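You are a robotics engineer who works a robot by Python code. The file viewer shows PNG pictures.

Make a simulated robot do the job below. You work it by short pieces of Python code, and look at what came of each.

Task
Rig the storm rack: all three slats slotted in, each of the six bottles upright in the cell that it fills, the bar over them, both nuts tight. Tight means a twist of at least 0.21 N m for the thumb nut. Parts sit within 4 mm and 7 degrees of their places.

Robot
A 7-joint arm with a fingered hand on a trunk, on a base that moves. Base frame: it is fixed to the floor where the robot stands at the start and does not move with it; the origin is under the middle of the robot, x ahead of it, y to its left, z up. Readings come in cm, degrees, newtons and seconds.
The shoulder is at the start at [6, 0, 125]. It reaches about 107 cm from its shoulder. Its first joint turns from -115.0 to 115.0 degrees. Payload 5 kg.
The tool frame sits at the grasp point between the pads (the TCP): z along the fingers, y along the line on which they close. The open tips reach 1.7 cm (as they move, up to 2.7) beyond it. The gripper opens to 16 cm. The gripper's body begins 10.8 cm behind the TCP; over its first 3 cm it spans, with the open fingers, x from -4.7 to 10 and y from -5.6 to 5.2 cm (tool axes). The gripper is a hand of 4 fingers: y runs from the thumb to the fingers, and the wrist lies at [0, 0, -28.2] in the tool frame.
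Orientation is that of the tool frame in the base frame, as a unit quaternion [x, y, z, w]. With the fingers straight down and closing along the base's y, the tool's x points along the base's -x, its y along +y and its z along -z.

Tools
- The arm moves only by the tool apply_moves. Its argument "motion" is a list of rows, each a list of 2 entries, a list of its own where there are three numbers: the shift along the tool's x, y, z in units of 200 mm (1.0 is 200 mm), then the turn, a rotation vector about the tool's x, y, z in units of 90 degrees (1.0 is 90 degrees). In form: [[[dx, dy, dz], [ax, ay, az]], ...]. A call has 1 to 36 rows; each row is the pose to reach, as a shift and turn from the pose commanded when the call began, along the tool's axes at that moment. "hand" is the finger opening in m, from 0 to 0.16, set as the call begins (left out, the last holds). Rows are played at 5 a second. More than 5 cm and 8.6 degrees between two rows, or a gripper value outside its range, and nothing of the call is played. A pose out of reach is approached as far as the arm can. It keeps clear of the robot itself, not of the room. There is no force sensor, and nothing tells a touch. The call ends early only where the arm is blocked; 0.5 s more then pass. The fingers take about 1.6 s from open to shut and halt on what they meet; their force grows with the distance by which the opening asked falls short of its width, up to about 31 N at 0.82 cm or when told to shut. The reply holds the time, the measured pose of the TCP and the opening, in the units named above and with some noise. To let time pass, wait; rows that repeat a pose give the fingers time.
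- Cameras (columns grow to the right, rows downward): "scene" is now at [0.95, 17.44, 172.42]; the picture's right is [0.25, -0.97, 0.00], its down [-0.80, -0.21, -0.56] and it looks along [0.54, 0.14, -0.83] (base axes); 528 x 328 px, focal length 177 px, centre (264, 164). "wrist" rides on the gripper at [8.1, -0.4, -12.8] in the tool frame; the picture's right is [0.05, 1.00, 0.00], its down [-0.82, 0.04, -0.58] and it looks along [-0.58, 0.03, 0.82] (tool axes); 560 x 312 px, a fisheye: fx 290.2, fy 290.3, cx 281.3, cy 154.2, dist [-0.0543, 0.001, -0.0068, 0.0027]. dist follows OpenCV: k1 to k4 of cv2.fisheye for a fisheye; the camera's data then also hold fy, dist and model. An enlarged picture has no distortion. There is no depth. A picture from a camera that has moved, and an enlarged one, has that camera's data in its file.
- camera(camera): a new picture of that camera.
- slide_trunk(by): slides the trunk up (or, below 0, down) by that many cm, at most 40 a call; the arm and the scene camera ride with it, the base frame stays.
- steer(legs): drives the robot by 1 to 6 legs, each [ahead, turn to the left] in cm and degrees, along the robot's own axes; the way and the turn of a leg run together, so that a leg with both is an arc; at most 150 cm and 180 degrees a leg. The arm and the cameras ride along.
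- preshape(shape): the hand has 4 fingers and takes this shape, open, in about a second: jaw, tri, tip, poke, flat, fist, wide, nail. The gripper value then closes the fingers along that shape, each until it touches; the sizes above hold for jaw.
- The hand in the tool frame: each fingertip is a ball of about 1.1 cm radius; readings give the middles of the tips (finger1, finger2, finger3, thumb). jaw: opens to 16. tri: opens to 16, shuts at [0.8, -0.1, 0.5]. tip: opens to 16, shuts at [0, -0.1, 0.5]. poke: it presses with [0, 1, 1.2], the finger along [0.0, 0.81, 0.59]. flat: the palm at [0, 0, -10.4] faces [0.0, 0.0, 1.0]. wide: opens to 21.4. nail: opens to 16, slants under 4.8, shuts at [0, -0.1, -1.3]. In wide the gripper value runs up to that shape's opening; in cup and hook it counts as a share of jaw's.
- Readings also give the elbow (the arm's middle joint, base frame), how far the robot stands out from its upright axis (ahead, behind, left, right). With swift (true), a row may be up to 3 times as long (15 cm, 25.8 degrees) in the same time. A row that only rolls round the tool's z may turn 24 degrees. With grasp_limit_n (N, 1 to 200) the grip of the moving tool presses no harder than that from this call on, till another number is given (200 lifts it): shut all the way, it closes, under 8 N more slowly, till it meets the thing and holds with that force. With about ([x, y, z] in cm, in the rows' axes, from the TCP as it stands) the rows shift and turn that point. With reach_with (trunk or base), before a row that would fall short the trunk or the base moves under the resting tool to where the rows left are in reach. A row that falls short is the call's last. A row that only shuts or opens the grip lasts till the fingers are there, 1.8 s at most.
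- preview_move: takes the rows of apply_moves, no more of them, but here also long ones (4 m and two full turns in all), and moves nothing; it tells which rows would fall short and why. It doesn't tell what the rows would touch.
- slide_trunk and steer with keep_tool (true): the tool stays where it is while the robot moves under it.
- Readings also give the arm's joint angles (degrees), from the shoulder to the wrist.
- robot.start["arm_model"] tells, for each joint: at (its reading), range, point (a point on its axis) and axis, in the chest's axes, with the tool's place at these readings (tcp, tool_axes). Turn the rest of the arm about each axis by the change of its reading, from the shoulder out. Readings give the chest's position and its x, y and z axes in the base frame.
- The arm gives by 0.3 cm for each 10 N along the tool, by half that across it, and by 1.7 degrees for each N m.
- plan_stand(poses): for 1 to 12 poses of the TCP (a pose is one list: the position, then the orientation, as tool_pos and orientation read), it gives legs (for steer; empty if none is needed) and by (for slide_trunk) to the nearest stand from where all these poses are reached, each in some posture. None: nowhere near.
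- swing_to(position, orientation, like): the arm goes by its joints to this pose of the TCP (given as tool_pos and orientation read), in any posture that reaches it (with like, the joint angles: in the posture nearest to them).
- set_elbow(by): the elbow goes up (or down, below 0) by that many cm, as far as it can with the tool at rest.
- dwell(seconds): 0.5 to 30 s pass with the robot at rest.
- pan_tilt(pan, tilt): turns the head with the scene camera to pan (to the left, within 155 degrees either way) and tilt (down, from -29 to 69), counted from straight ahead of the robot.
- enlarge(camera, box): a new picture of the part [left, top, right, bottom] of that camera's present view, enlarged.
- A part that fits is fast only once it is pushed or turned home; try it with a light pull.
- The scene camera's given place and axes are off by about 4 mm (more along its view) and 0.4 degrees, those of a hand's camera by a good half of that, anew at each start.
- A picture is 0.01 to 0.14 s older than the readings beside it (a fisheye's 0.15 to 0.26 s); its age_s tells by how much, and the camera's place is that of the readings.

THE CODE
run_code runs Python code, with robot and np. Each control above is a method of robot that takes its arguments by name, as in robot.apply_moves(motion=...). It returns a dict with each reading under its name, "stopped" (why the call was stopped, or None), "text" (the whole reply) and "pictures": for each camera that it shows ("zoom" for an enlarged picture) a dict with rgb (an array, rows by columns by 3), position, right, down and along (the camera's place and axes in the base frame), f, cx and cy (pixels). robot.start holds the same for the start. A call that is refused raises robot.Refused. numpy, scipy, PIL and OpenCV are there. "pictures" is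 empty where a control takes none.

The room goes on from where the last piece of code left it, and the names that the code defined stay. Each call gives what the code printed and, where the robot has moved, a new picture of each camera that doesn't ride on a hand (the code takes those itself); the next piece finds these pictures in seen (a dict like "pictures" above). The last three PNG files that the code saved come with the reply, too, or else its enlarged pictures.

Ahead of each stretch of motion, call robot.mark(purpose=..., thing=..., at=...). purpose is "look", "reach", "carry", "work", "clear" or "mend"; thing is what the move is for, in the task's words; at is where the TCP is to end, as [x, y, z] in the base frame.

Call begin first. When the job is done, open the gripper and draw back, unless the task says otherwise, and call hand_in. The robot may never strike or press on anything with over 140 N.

Request:
begin()

```text
The code runs in /workdir/runs/start0.
time: 0.0
tool_pos: [49.12, -18.89, 114.92]
orientation: [0.0, 1.0, 0.0, 0.0]
width: 16.01
shape: jaw
fingertips: [[2.95, 9.03, 0.7], [-0.02, 8.96, 0.73], [-3.0, 9.03, 0.72], [0.02, -9.23, 0.37]]
joint angles: [9.3, 13.5, -16.2, 111.6, -13.2, 65.1, -135.3]
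elbow: [18.64, -3.1, 161.51]
trunk travel left (down, up): [-85.9, 13.1]
robot x, y, heading: [-0.09, 0.15, 0.1]
stands out: [55.9, 30.2, 34.5, 34.5]
chest position: [0.0, -0.03, 125.47]
chest axes: [[1.0, 0.0, 0.0], [0.0, 1.0, 0.0], [0.0, 0.0, 1.0]]
head pan, tilt: [14.4, 56.1]
at 0 s; pictures: scene
```

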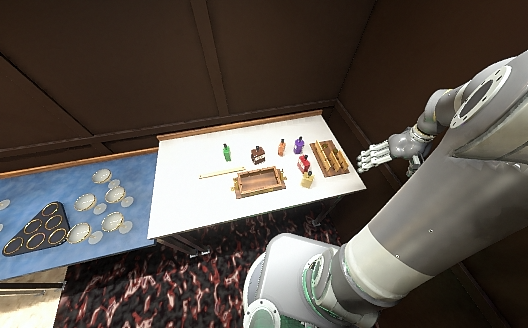

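```python
import json
from PIL import Image
s=robot.start
for k,v in s.items():
    if k!='pictures': print(k, v)
print({k:{kk:vv for kk,vv in v.items() if kk!='rgb'} for k,v in s['pictures'].items()})
r=robot.enlarge(camera='scene', box=[190,115,370,215])
z=r['pictures']['zoom']; print({k:v for k,v in z.items() if k!='rgb'}, z['rgb'].shape)
r=robot.enlarge(camera='scene', box=[218,150,306,205])
r=robot.enlarge(camera='scene', box=[275,130,363,195])
```

```text
stopped None
text time: 0.0
tool_pos: [49.12, -18.89, 114.92]
orientation: [0.0, 1.0, 0.0, 0.0]
width: 16.01
shape: jaw
fingertips: [[2.95, 9.03, 0.7], [-0.02, 8.96, 0.73], [-3.0, 9.03, 0.72], [0.02, -9.23, 0.37]]
joint angles: [9.3, 13.5, -16.2, 111.6, -13.2, 65.1, -135.3]
elbow: [18.64, -3.1, 161.51]
trunk travel left (down, up): [-85.9, 13.1]
robot x, y, heading: [-0.09, 0.15, 0.1]
stands out: [55.9, 30.2, 34.5, 34.5]
chest position: [0.0, -0.03, 125.47]
chest axes: [[1.0, 0.0, 0.0], [0.0, 1.0, 0.0], [0.0, 0.0, 1.0]]
head pan, tilt: [14.4, 56.1]
time 0.0
tool_pos [49.12, -18.89, 114.92]
orientation [0.0, 1.0, 0.0, 0.0]
width 16.01
shape jaw
fingertips [[2.95, 9.03, 0.7], [-0.02, 8.96, 0.73], [-3.0, 9.03, 0.72], [0.02, -9.23, 0.37]]
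joint angles [9.3, 13.5, -16.2, 111.6, -13.2, 65.1, -135.3]
elbow [18.64, -3.1, 161.51]
trunk travel left (down, up) [-85.9, 13.1]
robot x, y, heading [-0.09, 0.15, 0.1]
stands out [55.9, 30.2, 34.5, 34.5]
chest position [0.0, -0.03, 125.47]
chest axes [[1.0, 0.0, 0.0], [0.0, 1.0, 0.0], [0.0, 0.0, 1.0]]
head pan, tilt [14.4, 56.1]
arm_model {'at': [9.29, 13.46, -16.18, 111.59, -13.2, 65.11, -135.3], 'range': [[-112.0, 112.0], [-18.0, 155.0], [-147.0, 147.0], [2.0, 147.0], [-164.0, 164.0], [-164.0, 164.0], [-172.0, 172.0]], 'point': [[6.0, 0.0, -10.39], [5.99, 0.0, -0.39], [8.66, -0.44, 10.89], [18.35, -3.14, 36.35], [29.66, -8.7, 32.48], [49.2, -18.91, 17.36], [49.2, -18.91, 10.36]], 'axis': [[0.0, 0.0, -1.0], [0.1614, 0.9869, 0.0], [0.2296, -0.0376, 0.9726], [0.4224, 0.9041, -0.0648], [0.7308, -0.382, -0.5657], [0.6156, 0.609, -0.5001], [0.0001, 0.0, -1.0]], 'slides': [False, False, False, False, False, False, False], 'tcp': [49.2, -18.91, -10.81], 'tool_axes': [[-1.0, 0.0001, -0.0001], [0.0001, 1.0, 0.0], [0.0001, 0.0, -1.0]]}
{'scene': {'position': array([  0.95,  17.44, 172.42]), 'right': array([ 0.2487, -0.9686,  0.    ]), 'down': array([-0.8037, -0.2064, -0.5581]), 'along': array([ 0.5406,  0.1388, -0.8298]), 'f': 176.8, 'cx': 264.0, 'cy': 164.0, 'age_s': 0.116}, 'wrist': {'position': array([ 41.11, -19.31, 127.93]), 'right': array([-5.070e-02,  9.987e-01,  3.000e-04]), 'down': array([0.8161, 0.0412, 0.5764]), 'along': array([ 0.5757,  0.0293, -0.8172]), 'f': 290.2, 'cx': 281.3, 'cy': 154.2, 'fy': 290.3, 'dist': array([-0.0543,  0.001 , -0.0068,  0.0027]), 'model': 'fisheye', 'age_s': 0.195}}
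{'position': array([  0.95,  17.44, 172.42]), 'right': array([ 0.2487, -0.9686,  0.    ]), 'down': array([-0.8037, -0.2064, -0.5581]), 'along': array([ 0.5406,  0.1388, -0.8298]), 'f': 518.7, 'cx': 217.1, 'cy': 161.1, 'age_s': 0.116} (328, 528, 3)
at 0 s; pictures: 002_zoom.png, 003_zoom.png, 004_zoom.png
```

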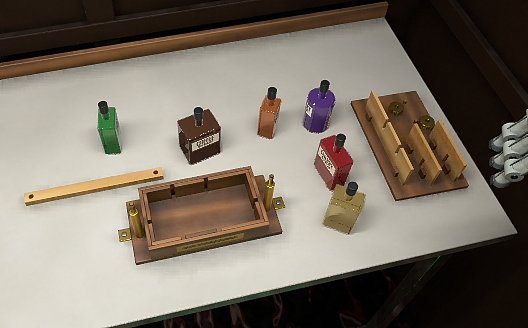

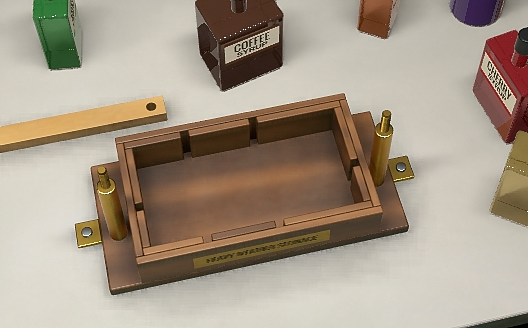

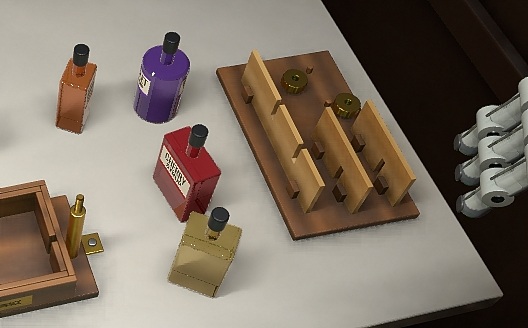

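```python
import cv2, os
def save(rgb,name,sc=2):
    im=Image.fromarray(rgb); im=im.resize((im.width*sc,im.height*sc),Image.LANCZOS); im.save(name)
P={}
def zoom(cam,box,name,sc=2):
    r=robot.enlarge(camera=cam,box=box); z=r['pictures']['zoom']; P[name]=z; save(z['rgb'],name+'.png',sc); return z
def cam(c,name,sc=2):
    r=robot.camera(camera=c); z=r['pictures'][c]; P[name]=z; save(z['rgb'],name+'.png',sc); return z
cam('wrist','w0')
zoom('scene',[222,155,298,202],'s0_rack')
zoom('scene',[295,132,365,182],'s0_tray')
```

```text
at 0 s; pictures: w0.png, s0_rack.png, s0_tray.png
```

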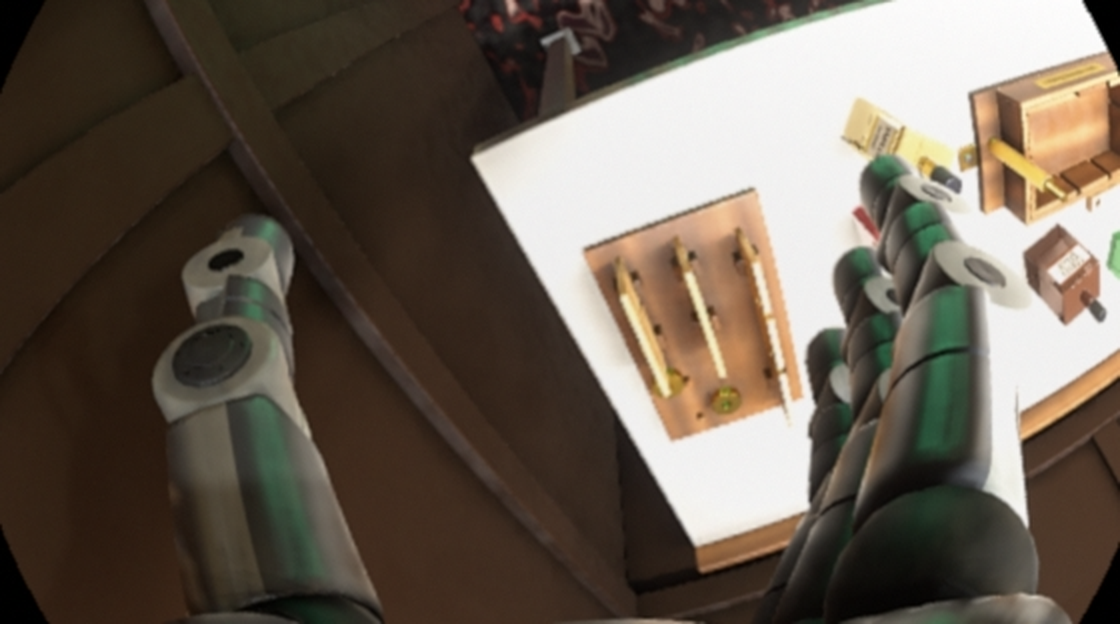

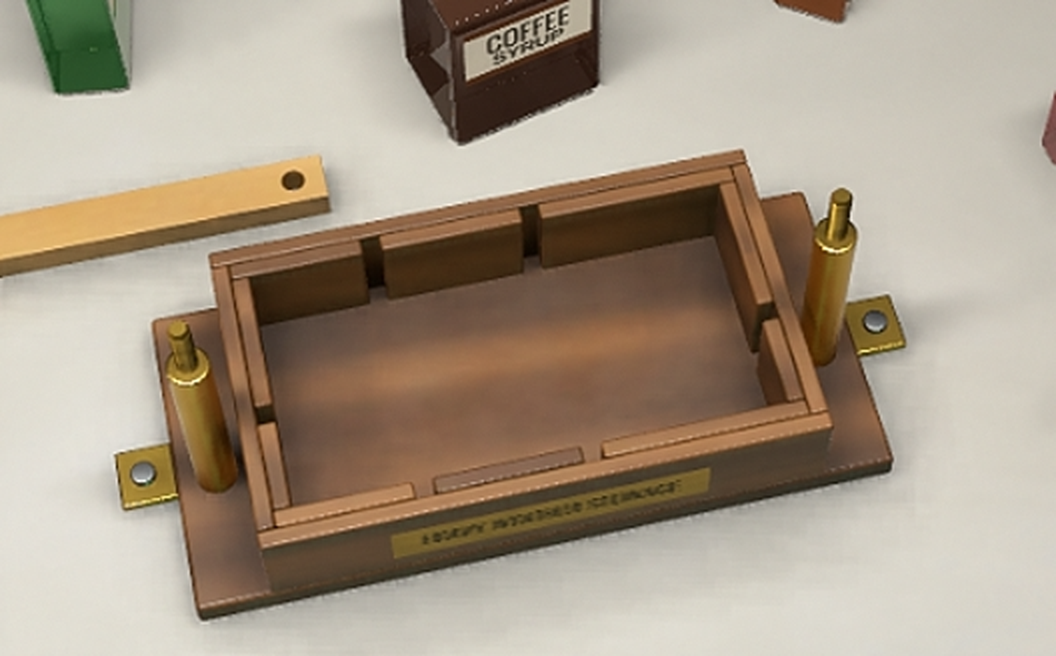

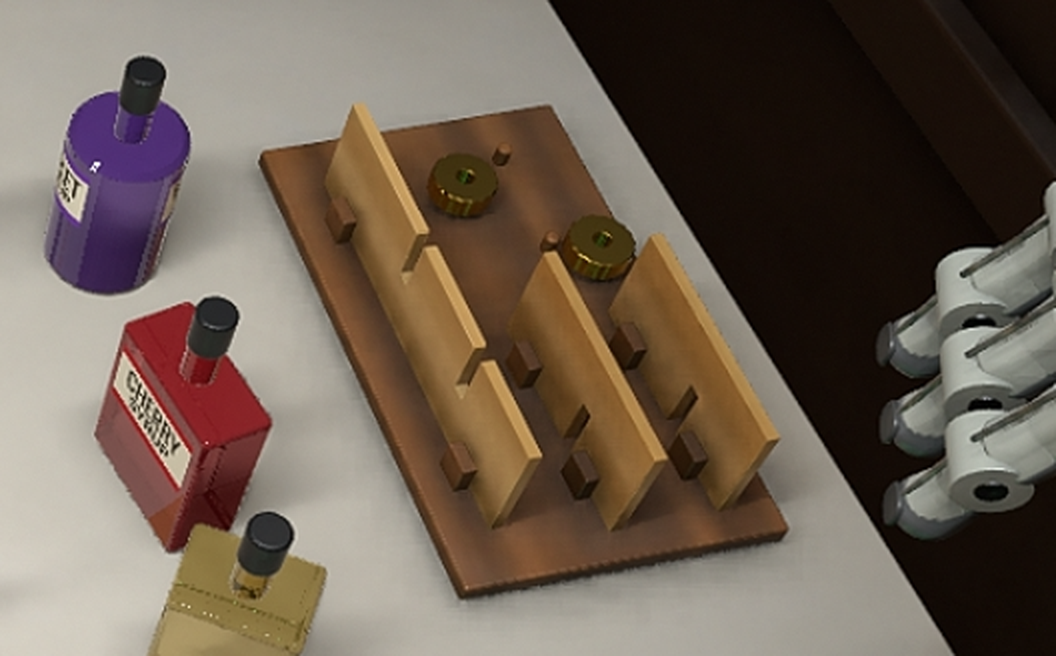

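```python
from scipy.spatial.transform import Rotation as Rot, Slerp
np.set_printoptions(precision=2,suppress=True,linewidth=160)
def ray(p,u,v,sc=2):
    if isinstance(p,str): p=P[p]
    u=u/sc; v=v/sc
    if p.get('model')=='fisheye':
        x=(u-p['cx'])/p['f']; y=(v-p['cy'])/p['fy']; td=np.hypot(x,y); t=td
        k=p['dist']
        for _ in range(30):
            t=td/(1+k[0]*t**2+k[1]*t**4+k[2]*t**6+k[3]*t**8)
        s=np.tan(t)/td if td>1e-9 else 1
        x*=s;y*=s
    else:
        x=(u-p['cx'])/p['f']; y=(v-p['cy'])/p.get('fy',p['f'])
    d=p['along']+x*p['right']+y*p['down']
    return np.array(p['position'],float), d/np.linalg.norm(d)
def proj(p,X,sc=2):
    if isinstance(p,str): p=P[p]
    X=np.asarray(X,float); d=X-p['position']
    z=d@p['along']; x=d@p['right']/z; y=d@p['down']/z
    if p.get('model')=='fisheye':
        r=np.hypot(x,y); t=np.arctan(r); k=p['dist']
        s=t*(1+k[0]*t**2+k[1]*t**4+k[2]*t**6+k[3]*t**8)/np.maximum(r,1e-9)
        x=x*s;y=y*s
    return np.stack([(x*p['f']+p['cx'])*sc,(y*p.get('fy',p['f'])+p['cy'])*sc],-1)
def onz(p,u,v,z,sc=2):
    o,d=ray(p,u,v,sc); return o+d*(z-o[2])/d[2]
def tri(*obs):
    A=np.zeros((3,3));b=np.zeros(3);R=[]
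    for ob in obs:
        o,d=ray(*ob); M=np.eye(3)-np.outer(d,d); A+=M;b+=M@o;R.append((o,M))
    X=np.linalg.solve(A,b)
    return X,[round(float(np.linalg.norm(M@(X-o))),2) for o,M in R]
print(tri(('s0_tray',788,530),('w0',584,249)))
print(tri(('s0_tray',463,595),('w0',755,190)))
print(tri(('s0_tray',551,106),('w0',672,440)))
print(tri(('s0_tray',463,176),('w0',726,401)))
print(tri(('s0_rack',891,461),('w0',970,93)))
print(tri(('s0_rack',875,320),('w0',965,157)))
print(tri(('s0_tray',358,104),('w0',789,424)))
zoom('wrist',[270,80,430,230],'w0_tray')
zoom('scene',[215,130,315,192],'s0_bot')
```

```text
(array([ 63.56, -16.54,  87.  ]), [0.39, 0.39])
(array([57.27, -3.24, 86.58]), [0.55, 0.55])
(array([85.  , -5.61, 87.86]), [0.42, 0.42])
(array([78.52, -1.49, 88.74]), [0.32, 0.32])
(array([45.12, 16.56, 86.47]), [0.29, 0.29])
(array([51.35, 18.29, 86.07]), [0.28, 0.28])
(array([78.31,  4.25, 92.29]), [0.25, 0.25])
at 0 s; pictures: w0_tray.png, s0_bot.png
```

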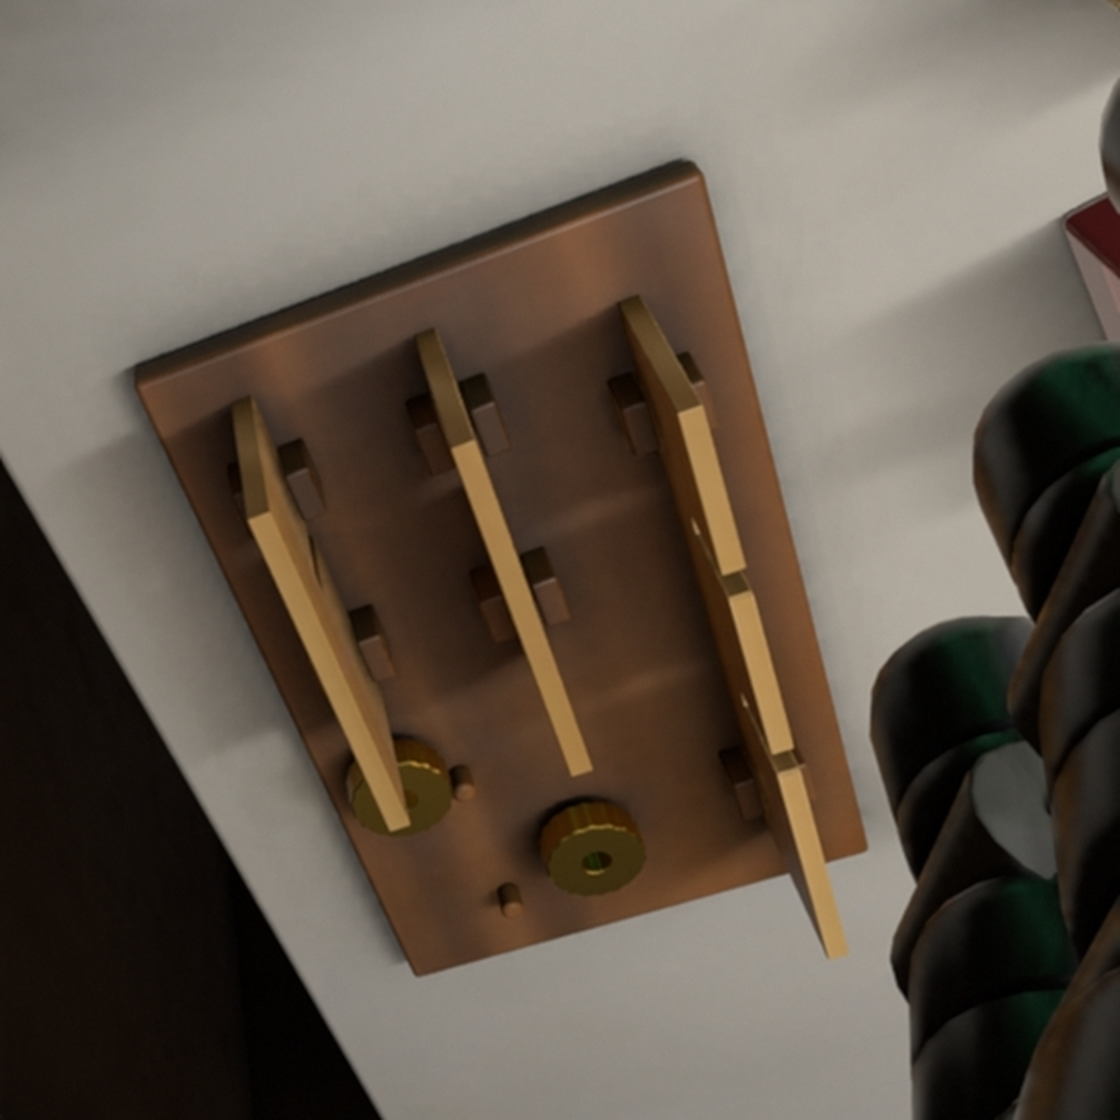

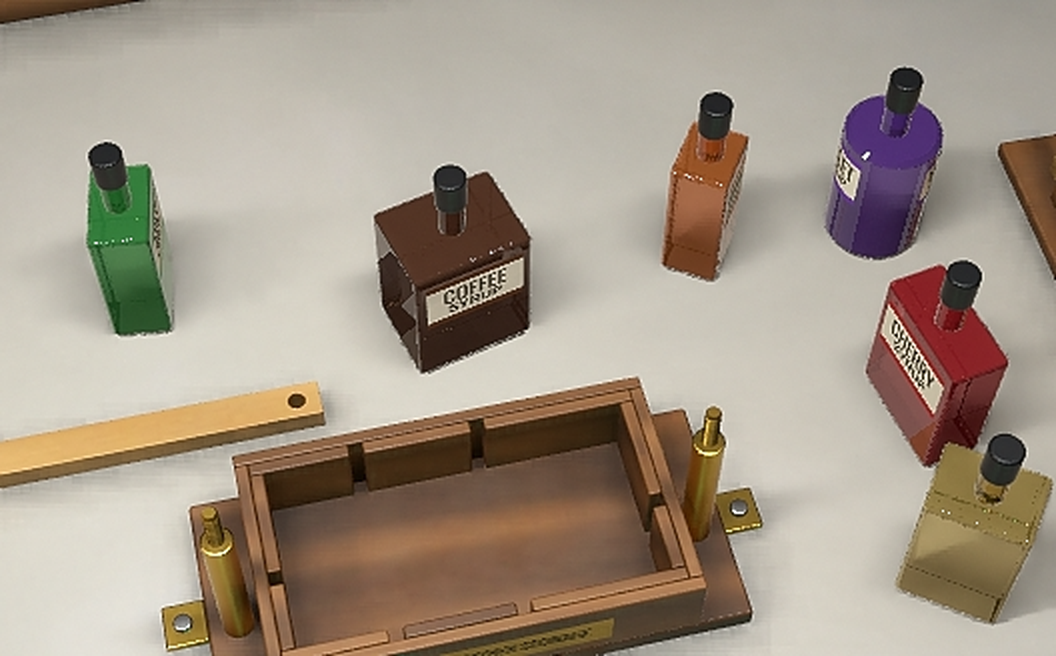

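```python
zoom('scene',[140,100,380,250],'s0_table')
zoom('wrist',[460,0,560,120],'w0_rack')
def ortho(p,z,x0,x1,y0,y1,res=0.1,name='ortho.png',grid=10):
    if isinstance(p,str): p=P[p]
    xs=np.arange(x1,x0,-res); ys=np.arange(y1,y0,-res)
    X,Y=np.meshgrid(xs,ys,indexing='ij')
    pts=np.stack([X,Y,np.full_like(X,z)],-1)
    uv=proj(p,pts,1).astype(np.float32)-0.5
    im=cv2.remap(p['rgb'],uv[...,0],uv[...,1],cv2.INTER_CUBIC)
    im=np.ascontiguousarray(im)
    if grid:
        for gx in np.arange(np.ceil(x0/grid)*grid,x1,grid):
            r=int((x1-gx)/res); cv2.line(im,(0,r),(im.shape[1],r),(0,160,255),1); cv2.putText(im,'%g'%gx,(2,r-2),0,0.45,(0,0,255),1)
        for gy in np.arange(np.ceil(y0/grid)*grid,y1,grid):
            c=int((y1-gy)/res); cv2.line(im,(c,0),(c,im.shape[0]),(0,160,255),1); cv2.putText(im,'%g'%gy,(c+2,12),0,0.45,(0,0,255),1)
    if name: Image.fromarray(im).save(name)
    return im
ortho('s0_table',85.7,10,115,-35,95)
```

```text
at 0 s; pictures: s0_table.png, w0_rack.png, ortho.png
```

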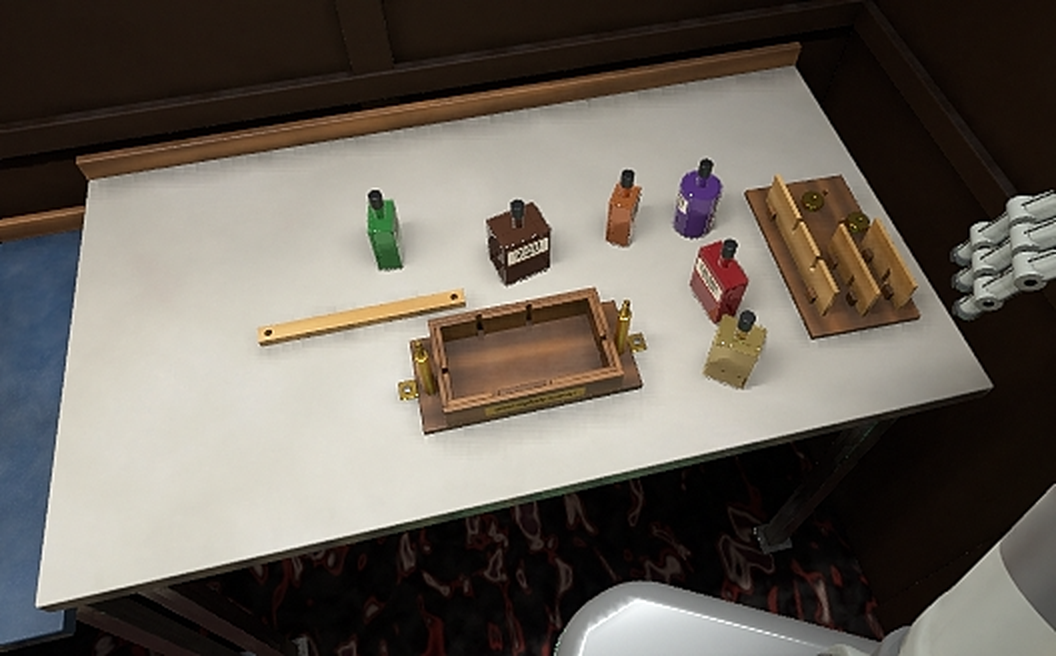

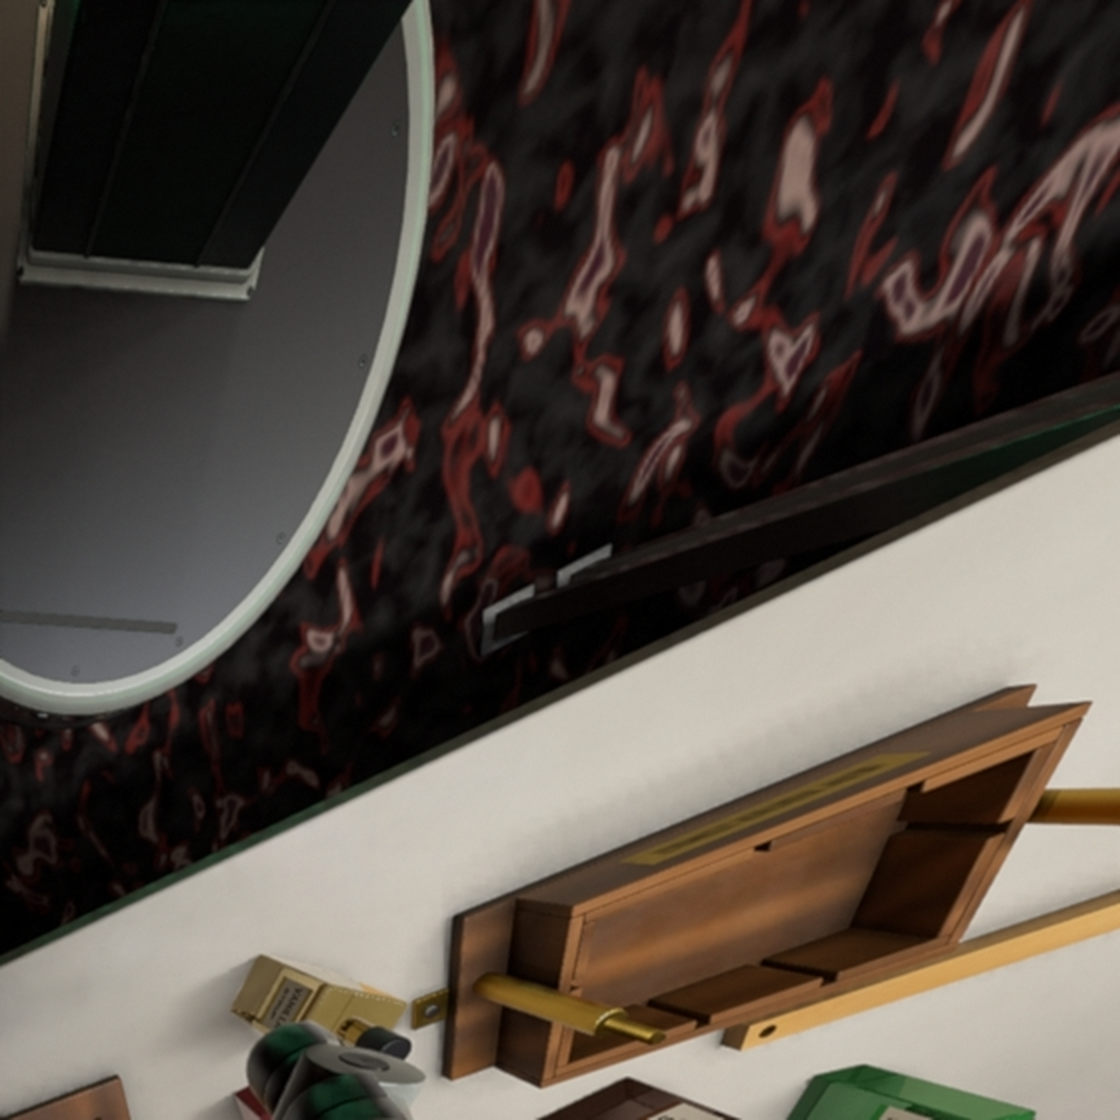

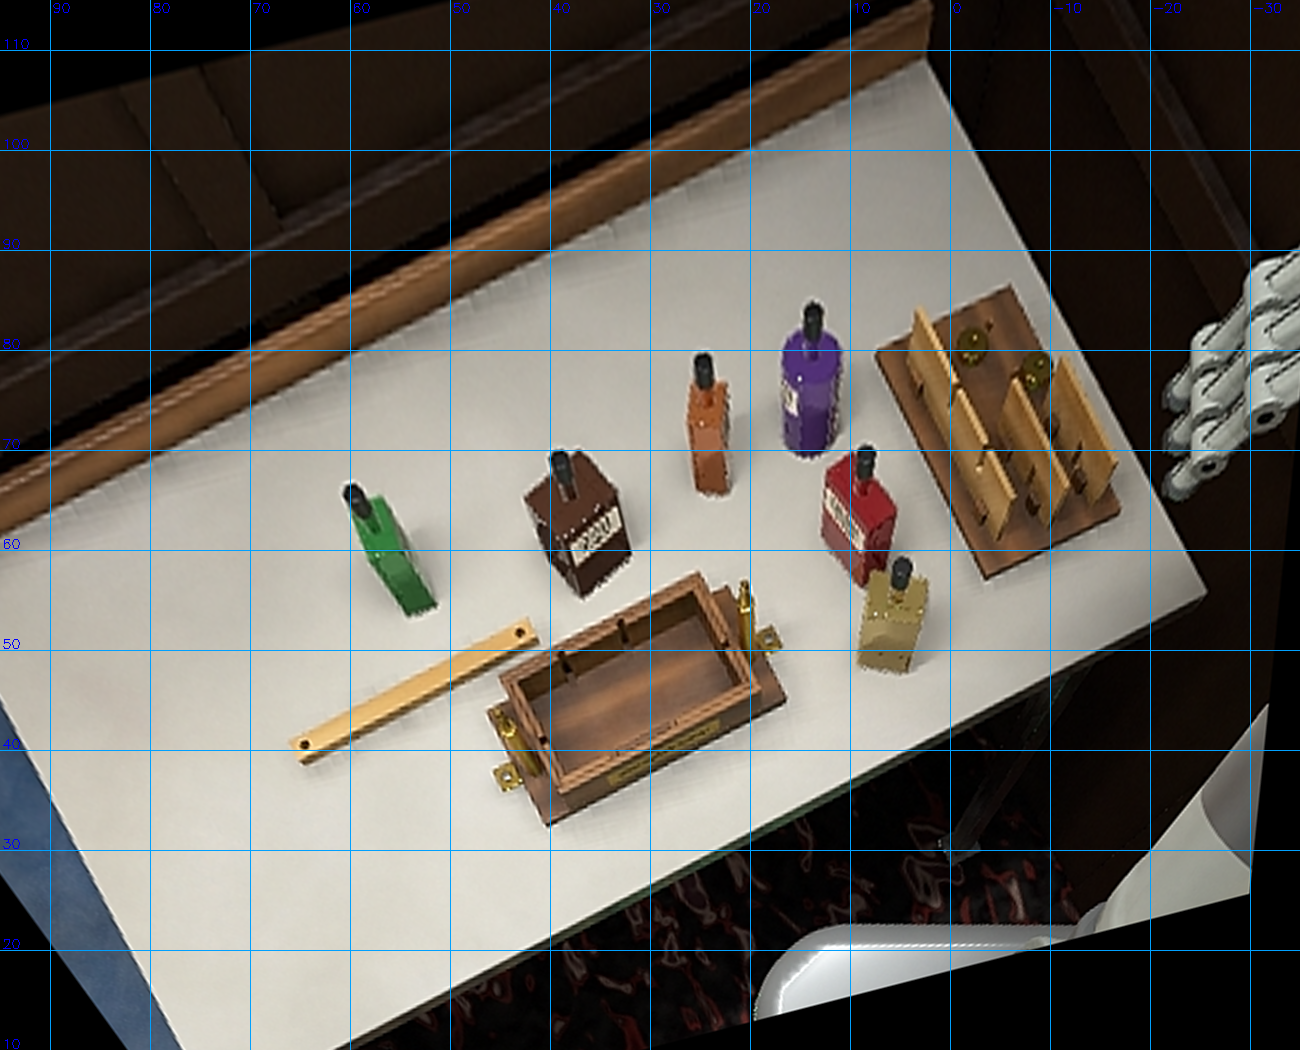

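```python
for i in range(4):
    r=robot.camera(camera='wrist'); p=r['pictures']['wrist']
    print(r.keys() if i==0 else '', r.get('tool_pos'), r.get('orientation'), p['position'], np.round(p['along'],5).tolist(), np.round(p['right'],5).tolist())
print(r['text'])
for k in ['w0_tray','w0_rack','s0_rack']:
    print(k,{a:(np.round(b,4).tolist()) for a,b in P[k].items() if a not in('rgb','model')},P[k]['rgb'].shape)
print([m for m in dir(robot) if not m.startswith('_')])
r=robot.preview_move(motion=[[[0,0,0.1],[0,0,0]]]); print(r)
```

```text
dict_keys(['stopped', 'text', 'taken', 'pictures']) None None [ 41.11 -19.31 127.93] [0.5757, 0.0293, -0.8172] [-0.0507, 0.9987, 0.0003]
 None None [ 41.11 -19.31 127.93] [0.5757, 0.0293, -0.8172] [-0.0507, 0.9987, 0.0003]
 None None [ 41.11 -19.31 127.93] [0.5757, 0.0293, -0.8172] [-0.0507, 0.9987, 0.0003]
 None None [ 41.11 -19.31 127.93] [0.5757, 0.0293, -0.8172] [-0.0507, 0.9987, 0.0003]
taken
w0_tray {'position': [41.11, -19.31, 127.93], 'right': [-0.0507, 0.9987, 0.0003], 'down': [0.8161, 0.0412, 0.5764], 'along': [0.5757, 0.0293, -0.8172], 'f': 886.2, 'cx': 35.4, 'cy': 276.8, 'age_s': 0.195} (560, 560, 3)
w0_rack {'position': [41.11, -19.31, 127.93], 'right': [-0.0507, 0.9987, 0.0003], 'down': [0.8161, 0.0412, 0.5764], 'along': [0.5757, 0.0293, -0.8172], 'f': 279.4, 'cx': -39.4, 'cy': 599.0, 'age_s': 0.195} (560, 560, 3)
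s0_rack {'position': [0.95, 17.44, 172.42], 'right': [0.2487, -0.9686, 0.0], 'down': [-0.8037, -0.2064, -0.5581], 'along': [0.5406, 0.1388, -0.8298], 'f': 1228.6, 'cx': 291.8, 'cy': 63.3, 'age_s': 0.116} (328, 528, 3)
['Refused', 'start']
{'stopped': None, 'text': 'every row is in reach\nfingertips at the last pose, as now bent (base frame): [[46.2, -9.9, 112.2], [49.2, -9.9, 112.2], [52.2, -9.9, 112.2], [49.2, -28.1, 112.5]]', 'every row is in reach': '', 'fingertips at the last pose, as now bent (base frame)': [[46.2, -9.9, 112.2], [49.2, -9.9, 112.2], [52.2, -9.9, 112.2], [49.2, -28.1, 112.5]], 'pictures': {}}
at 0 s; pictures: scene
```

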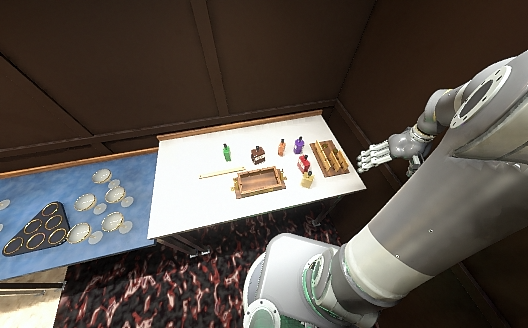

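```python
zoom('wrist',[478,20,560,115],'w0_rack2')
zoom('wrist',[405,35,495,125],'w0_gold')
zoom('wrist',[490,95,560,175],'w0_coffee')
```

```text
at 0 s; pictures: w0_rack2.png, w0_gold.png, w0_coffee.png
```

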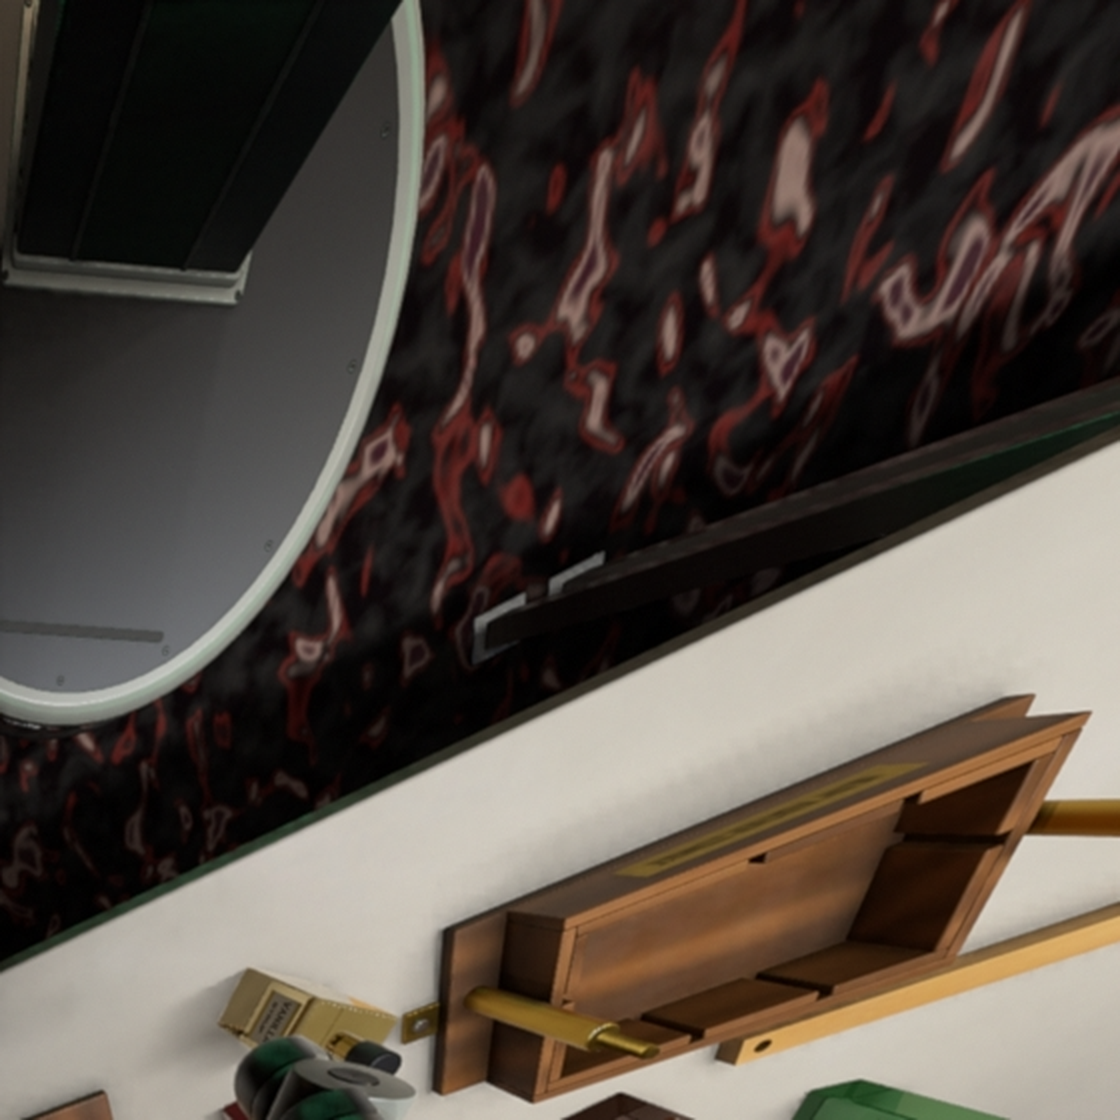

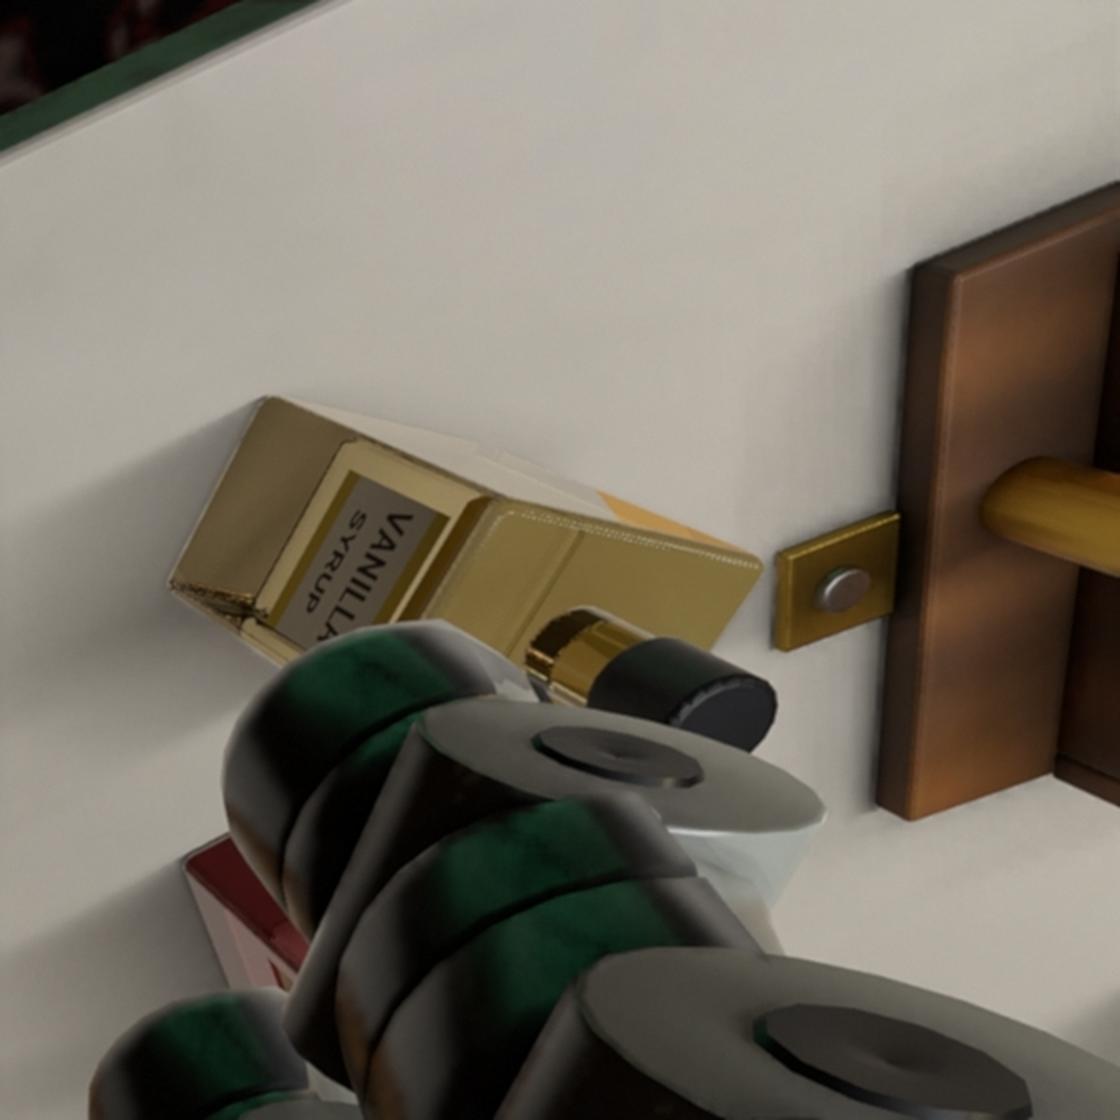

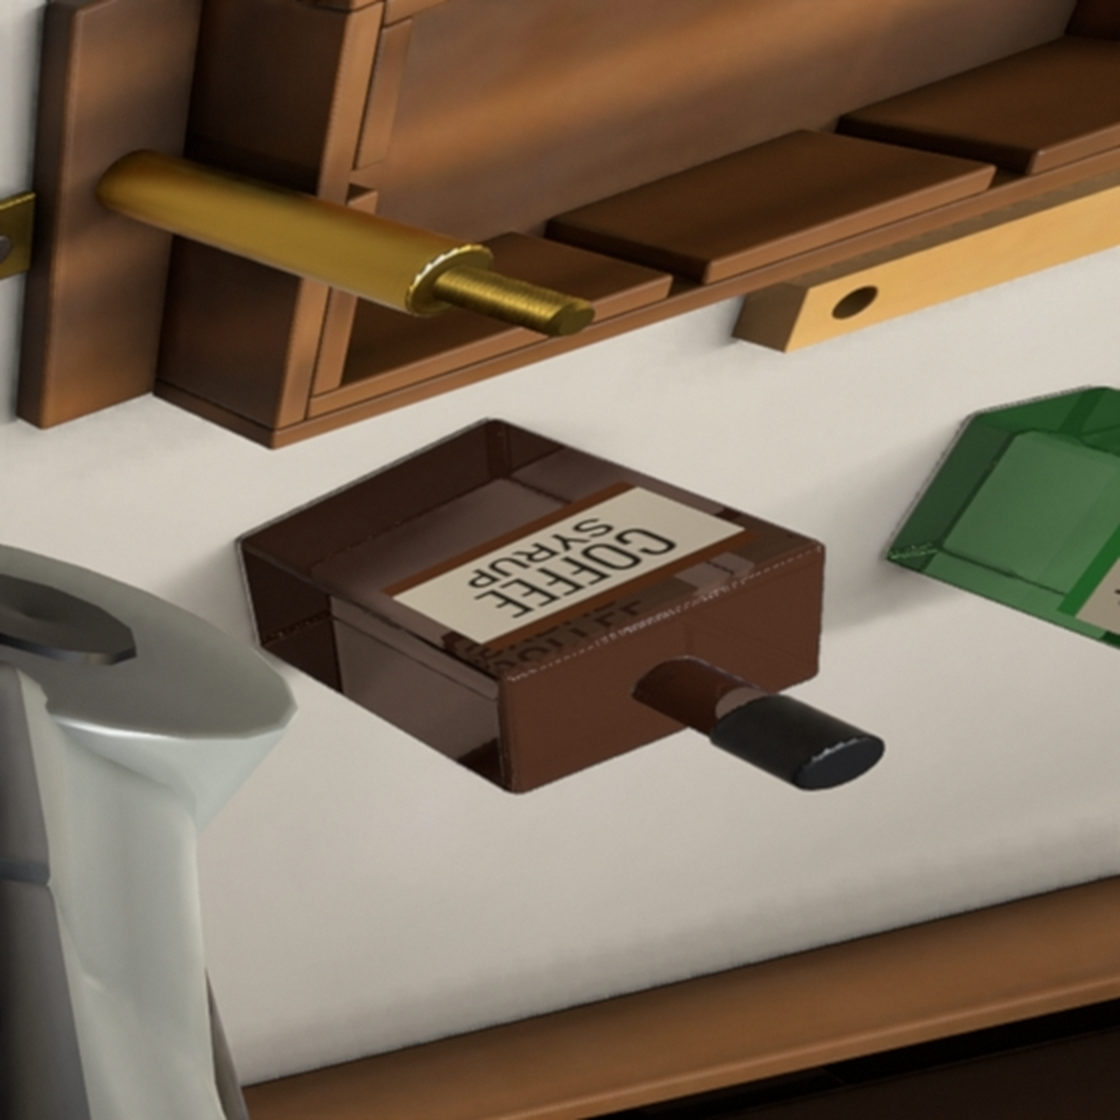

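```python
from scipy.optimize import least_squares
def corr(p,q):
    """picture with corrected camera pose (mount error in camera axes)"""
    k='w' if p.get('cam','w' if p['position'][2]<150 and abs(p['right'][2])>1e-5 else 's')=='w' else 's'
    R=np.stack([p['right'],p['down'],p['along']],1)
    U,_,Vt=np.linalg.svd(R); R=U@Vt
    t=np.array([q[k+'tx'],q[k+'ty'],q[k+'tz']]); w=np.radians([q[k+'rx'],q[k+'ry'],q[k+'rz']])
    R2=R@Rot.from_rotvec(w).as_matrix()
    o=dict(p); o['position']=p['position']+R@t; o['right'],o['down'],o['along']=R2.T
    return o
for n in P: P[n]['cam']=n[0]
def zoom(cam,box,name,sc=2):
    r=robot.enlarge(camera=cam,box=[float(b) for b in box]); z=r['pictures']['zoom']; z['cam']=cam[0]; P[name]=z; save(z['rgb'],name+'.png',sc); return z
def cam(c,name,sc=2):
    r=robot.camera(camera=c); z=r['pictures'][c]; z['cam']=c[0]; P[name]=z; save(z['rgb'],name+'.png',sc); return z
def fr(x,y,th,a,b,z):
    c,s=np.cos(np.radians(th)),np.sin(np.radians(th))
    return np.array([x+a*c-b*s,y+a*s+b*c,z])
Q={}; PRI={}
for k,(st,sr) in dict(w=(0.17,0.2),s=(0.35,0.35)).items():
    for a in 'xyz':
        Q[k+'t'+a]=0; PRI[k+'t'+a]=(0,st); Q[k+'r'+a]=0; PRI[k+'r'+a]=(0,sr)
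def addp(**kw):
    for k,v in kw.items():
        if isinstance(v,tuple): Q[k]=v[0]; PRI[k]=v
        else: Q[k]=v; PRI[k]=(v,5 if not k.endswith('th') else 20)
addp(zt=85.7,rx=44.5,ry=31,rth=27.5,A0=6.5,B0=13.5,zb=86.7,B1=10.7,zw=91,Ai=5.5,Bi=9.6,ap=-0.5,Bp=12.2,zs=95,zp=97,Bs=14.5,zsc=86.1,
     sa=-0.8,sb1=4.8,sb2=-1.5,sw=(0.8,0.3),tx=71,ty=-4.5,tth=27.5,TA=12,TB=7.5,ztr=86.7,hs=4.5,ts=(0.6,0.2),
     La=0,Lb=4.5,LL=10,Lth=(27.5,2),Ln1=-4,Ln2=2,S1a=-4,S1b=0,SL=6,S2a=-4,S2b=-4.5,S1th=(27.5,2),S2th=(27.5,2),n1x=78.5,n1y=-1.5,n2x=76,n2y=-8,zn=88)
OBS=[]
def ob(pic,u,v,expr,sig=2.0): OBS.append((pic,u,v,compile(expr,expr,'eval'),sig,expr))
def env(q):
    e=dict(q); e['np']=np; e['fr']=fr
    e['R']=lambda a,b,z: fr(q['rx'],q['ry'],q['rth'],a,b,z)
    e['T']=lambda a,b,z: fr(q['tx'],q['ty'],q['tth'],a,b,z)
    def sl(n):
        c=e['T'](q[n+'a'],q[n+'b'],0); return lambda a,b,z: fr(c[0],c[1],q[n+'th'],a,b,z)
    e['L']=sl('L'); e['S1']=sl('S1'); e['S2']=sl('S2')
    e['V']=lambda *a: np.array(a,float)
    return e
def solve(free=None,obs=None,show=6):
    keys=list(free or Q); obs=obs or OBS
    def res(x):
        q=dict(Q); q.update(zip(keys,x)); e=env(q); C={}; r=[]
        for pic,u,v,ex,sig,_ in obs:
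            if pic not in C: C[pic]=corr(P[pic],q)
            r.extend((proj(C[pic],eval(ex,e))-(u,v))/sig)
        r.extend([(q[k]-PRI[k][0])/PRI[k][1] for k in keys]); return np.array(r)
    s=least_squares(res,[Q[k] for k in keys],loss='soft_l1',f_scale=1.5)
    Q.update(zip(keys,s.x)); cov=np.linalg.inv(s.jac.T@s.jac); sd=np.sqrt(np.diag(cov))
    print(', '.join('%s=%.2f±%.2f'%(k,Q[k],d) for k,d in zip(keys,sd)))
    r=res(s.x)[:2*len(obs)].reshape(-1,2); n=np.linalg.norm(r,axis=1); print('rms',np.sqrt((n**2).mean()))
    for i in np.argsort(-n)[:show]: print(obs[i][0],obs[i][1:3],obs[i][5],r[i]*obs[i][4])
p='s0_rack'
for u,v,e in [(200,606,'R(-A0,B0,zb)'),(891,459,'R(-A0,-B0,zb)'),(152,321,'R(A0,B0,zb)'),(803,192,'R(A0,-B0,zb)'),(202,619,'R(-A0,B0,zt)'),
 (260,547,'R(-A0,B1,zw)'),(831,425,'R(-A0,-B1,zw)'),(210,254,'R(A0,B1,zw)'),(744,149,'R(A0,-B1,zw)'),
 (841,194,'R(ap,-Bp,zp)'),(178,327,'R(ap,Bp,zp)'),(875,320,'R(0,-Bs,zsc)'),(142,472,'R(0,Bs,zsc)'),
 (360,250,'R(Ai,sb1+sw/2,zw)'),(383,246,'R(Ai,sb1-sw/2,zw)'),(520,219,'R(Ai,sb2+sw/2,zw)'),(541,215,'R(Ai,sb2-sw/2,zw)'),
 (413,484,'R(-Ai,sb1+sw/2,zw)'),(433,480,'R(-Ai,sb1-sw/2,zw)'),(581,447,'R(-Ai,sb2+sw/2,zw)'),(601,443,'R(-Ai,sb2-sw/2,zw)'),
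 (271,404,'R(sa+sw/2,Bi,zw)'),(274,421,'R(sa-sw/2,Bi,zw)'),(757,305,'R(sa+sw/2,-Bi,zw)'),(763,321,'R(sa-sw/2,-Bi,zw)')]: ob(p,u,v,e,2.5)
p='w0_rack2'
for u,v,e in [(455,927,'R(-A0,-B0,zb)'),(445,1093,'R(A0,-B0,zb)'),(1035,695,'R(-A0,B0,zb)'),(1091,712,'R(-A0,B1,zw)'),(563,921,'R(-A0,-B1,zw)'),(533,1102,'R(A0,-B1,zw)'),(650,1051,'R(ap,-Bp,zp)')]: ob(p,u,v,e,2)
p='w0_gold'
for u,v,e in [(950,272,'R(-A0,-B0,zb)'),(910,821,'R(A0,-B0,zb)'),(877,803,'R(A0,-B0,zt)'),(848,590,'R(0,-Bs,zsc)')]: ob(p,u,v,e,4)
p='w0_coffee'
for u,v,e in [(42,430,'R(A0,-B0,zb)'),(18,416,'R(A0,-B0,zt)'),(272,450,'R(A0,-B1,zw)'),(573,319,'R(ap,-Bp,zp)'),(450,281,'R(ap,-Bp,zs)'),(673,275,'R(Ai,sb2-sw/2,zw)'),(709,263,'R(Ai,sb2+sw/2,zw)'),(997,164,'R(Ai,sb1-sw/2,zw)'),(1036,152,'R(Ai,sb1+sw/2,zw)'),(379,192,'R(sa+sw/2,-Bi,zw)')]: ob(p,u,v,e,4)
p='s0_tray'
for u,v,e in [(788,528,'T(-TA,-TB,ztr)'),(461,589,'T(-TA,TB,ztr)'),(551,105,'T(TA,-TB,ztr)'),(259,152,'T(TA,TB,ztr)'),(465,176,'V(n1x,n1y,zn)'),(602,239,'V(n2x,n2y,zn)'),
 (359,103,'L(LL,0,ztr+hs)'),(536,457,'L(-LL,0,ztr+hs)'),(499,525,'L(-LL,0,ztr)'),(550,251,'S1(SL,0,ztr+hs)'),(661,461,'S1(-SL,0,ztr+hs)'),(618,529,'S1(-SL,0,ztr)'),(658,234,'S2(SL,0,ztr+hs)'),(774,439,'S2(-SL,0,ztr+hs)'),(723,509,'S2(-SL,0,ztr)'),
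 (427,240,'L(Ln2,0,ztr+hs)'),(484,354,'L(Ln1,0,ztr+hs)')]: ob(p,u,v,e,2.5)
p='w0_tray'
for u,v,e in [(136,385,'T(-TA,-TB,ztr)'),(702,174,'T(-TA,TB,ztr)'),(417,977,'T(TA,-TB,ztr)'),(868,851,'T(TA,TB,ztr)'),(597,861,'V(n1x,n1y,zn)'),
 (678,413,'L(-LL,-ts/2,ztr+hs)'),(701,405,'L(-LL,ts/2,ztr+hs)'),(828,958,'L(LL,-ts/2,ztr+hs)'),(848,953,'L(LL,ts/2,ztr+hs)'),(629,298,'L(-LL,0,ztr)'),(736,582,'L(Ln1,0,ztr+hs)'),(788,760,'L(Ln2,0,ztr+hs)'),
 (452,449,'S1(-SL,-ts/2,ztr+hs)'),(474,441,'S1(-SL,ts/2,ztr+hs)'),(572,776,'S1(SL,-ts/2,ztr+hs)'),(593,770,'S1(SL,ts/2,ztr+hs)'),(425,331,'S1(-SL,0,ztr)'),
 (248,519,'S2(-SL,-ts/2,ztr+hs)'),(270,511,'S2(-SL,ts/2,ztr+hs)'),(390,831,'S2(SL,-ts/2,ztr+hs)'),(411,824,'S2(SL,ts/2,ztr+hs)'),(241,400,'S2(-SL,0,ztr)')]: ob(p,u,v,e,2.5)
solve()
```

```text
wtx=-0.00±0.16, wrx=0.10±0.14, wty=-0.04±0.16, wry=-0.13±0.16, wtz=0.01±0.17, wrz=-0.05±0.16, stx=0.02±0.30, srx=0.30±0.17, sty=-0.14±0.28, sry=-0.03±0.16, stz=-0.02±0.31, srz=-0.33±0.17, zt=86.21±0.39, rx=44.57±0.25, ry=31.34±0.32, rth=27.93±0.21, A0=6.27±0.05, B0=13.43±0.08, zb=87.21±0.37, B1=10.68±0.07, zw=91.26±0.34, Ai=5.08±0.05, Bi=9.37±0.07, ap=-1.00±0.07, Bp=11.91±0.09, zs=96.00±0.32, zp=98.52±0.30, Bs=14.73±0.10, zsc=86.77±0.38, sa=-1.05±0.06, sb1=4.53±0.05, sb2=-1.79±0.04, sw=0.77±0.05, tx=71.93±0.35, ty=-4.33±0.22, tth=26.37±0.23, TA=12.41±0.10, TB=7.44±0.07, ztr=87.33±0.41, hs=5.54±0.08, ts=0.55±0.04, La=0.07±0.08, Lb=4.97±0.06, LL=9.89±0.09, Lth=26.45±0.24, Ln1=-4.57±0.09, Ln2=1.75±0.09, S1a=-5.41±0.08, S1b=-0.05±0.05, SL=5.55±0.05, S2a=-5.42±0.08, S2b=-5.06±0.06, S1th=26.52±0.33, S2th=26.49±0.35, n1x=79.18±0.44, n1y=-1.34±0.25, n2x=76.99±0.44, n2y=-7.71±0.26, zn=88.85±0.45
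rms 0.6705297785042906
w0_rack2 (445, 1093) R(A0,-B0,zb) [-3.22  2.21]
s0_tray (461, 589) T(-TA,TB,ztr) [ 4.11 -0.6 ]
w0_rack2 (455, 927) R(-A0,-B0,zb) [0.26 3.31]
s0_tray (499, 525) L(-LL,0,ztr) [-3.46  2.17]
s0_tray (259, 152) T(TA,TB,ztr) [ 3.93 -1.03]
w0_gold (950, 272) R(-A0,-B0,zb) [4.85 3.18]
at 0 s; pictures: none, as the robot has not moved
```

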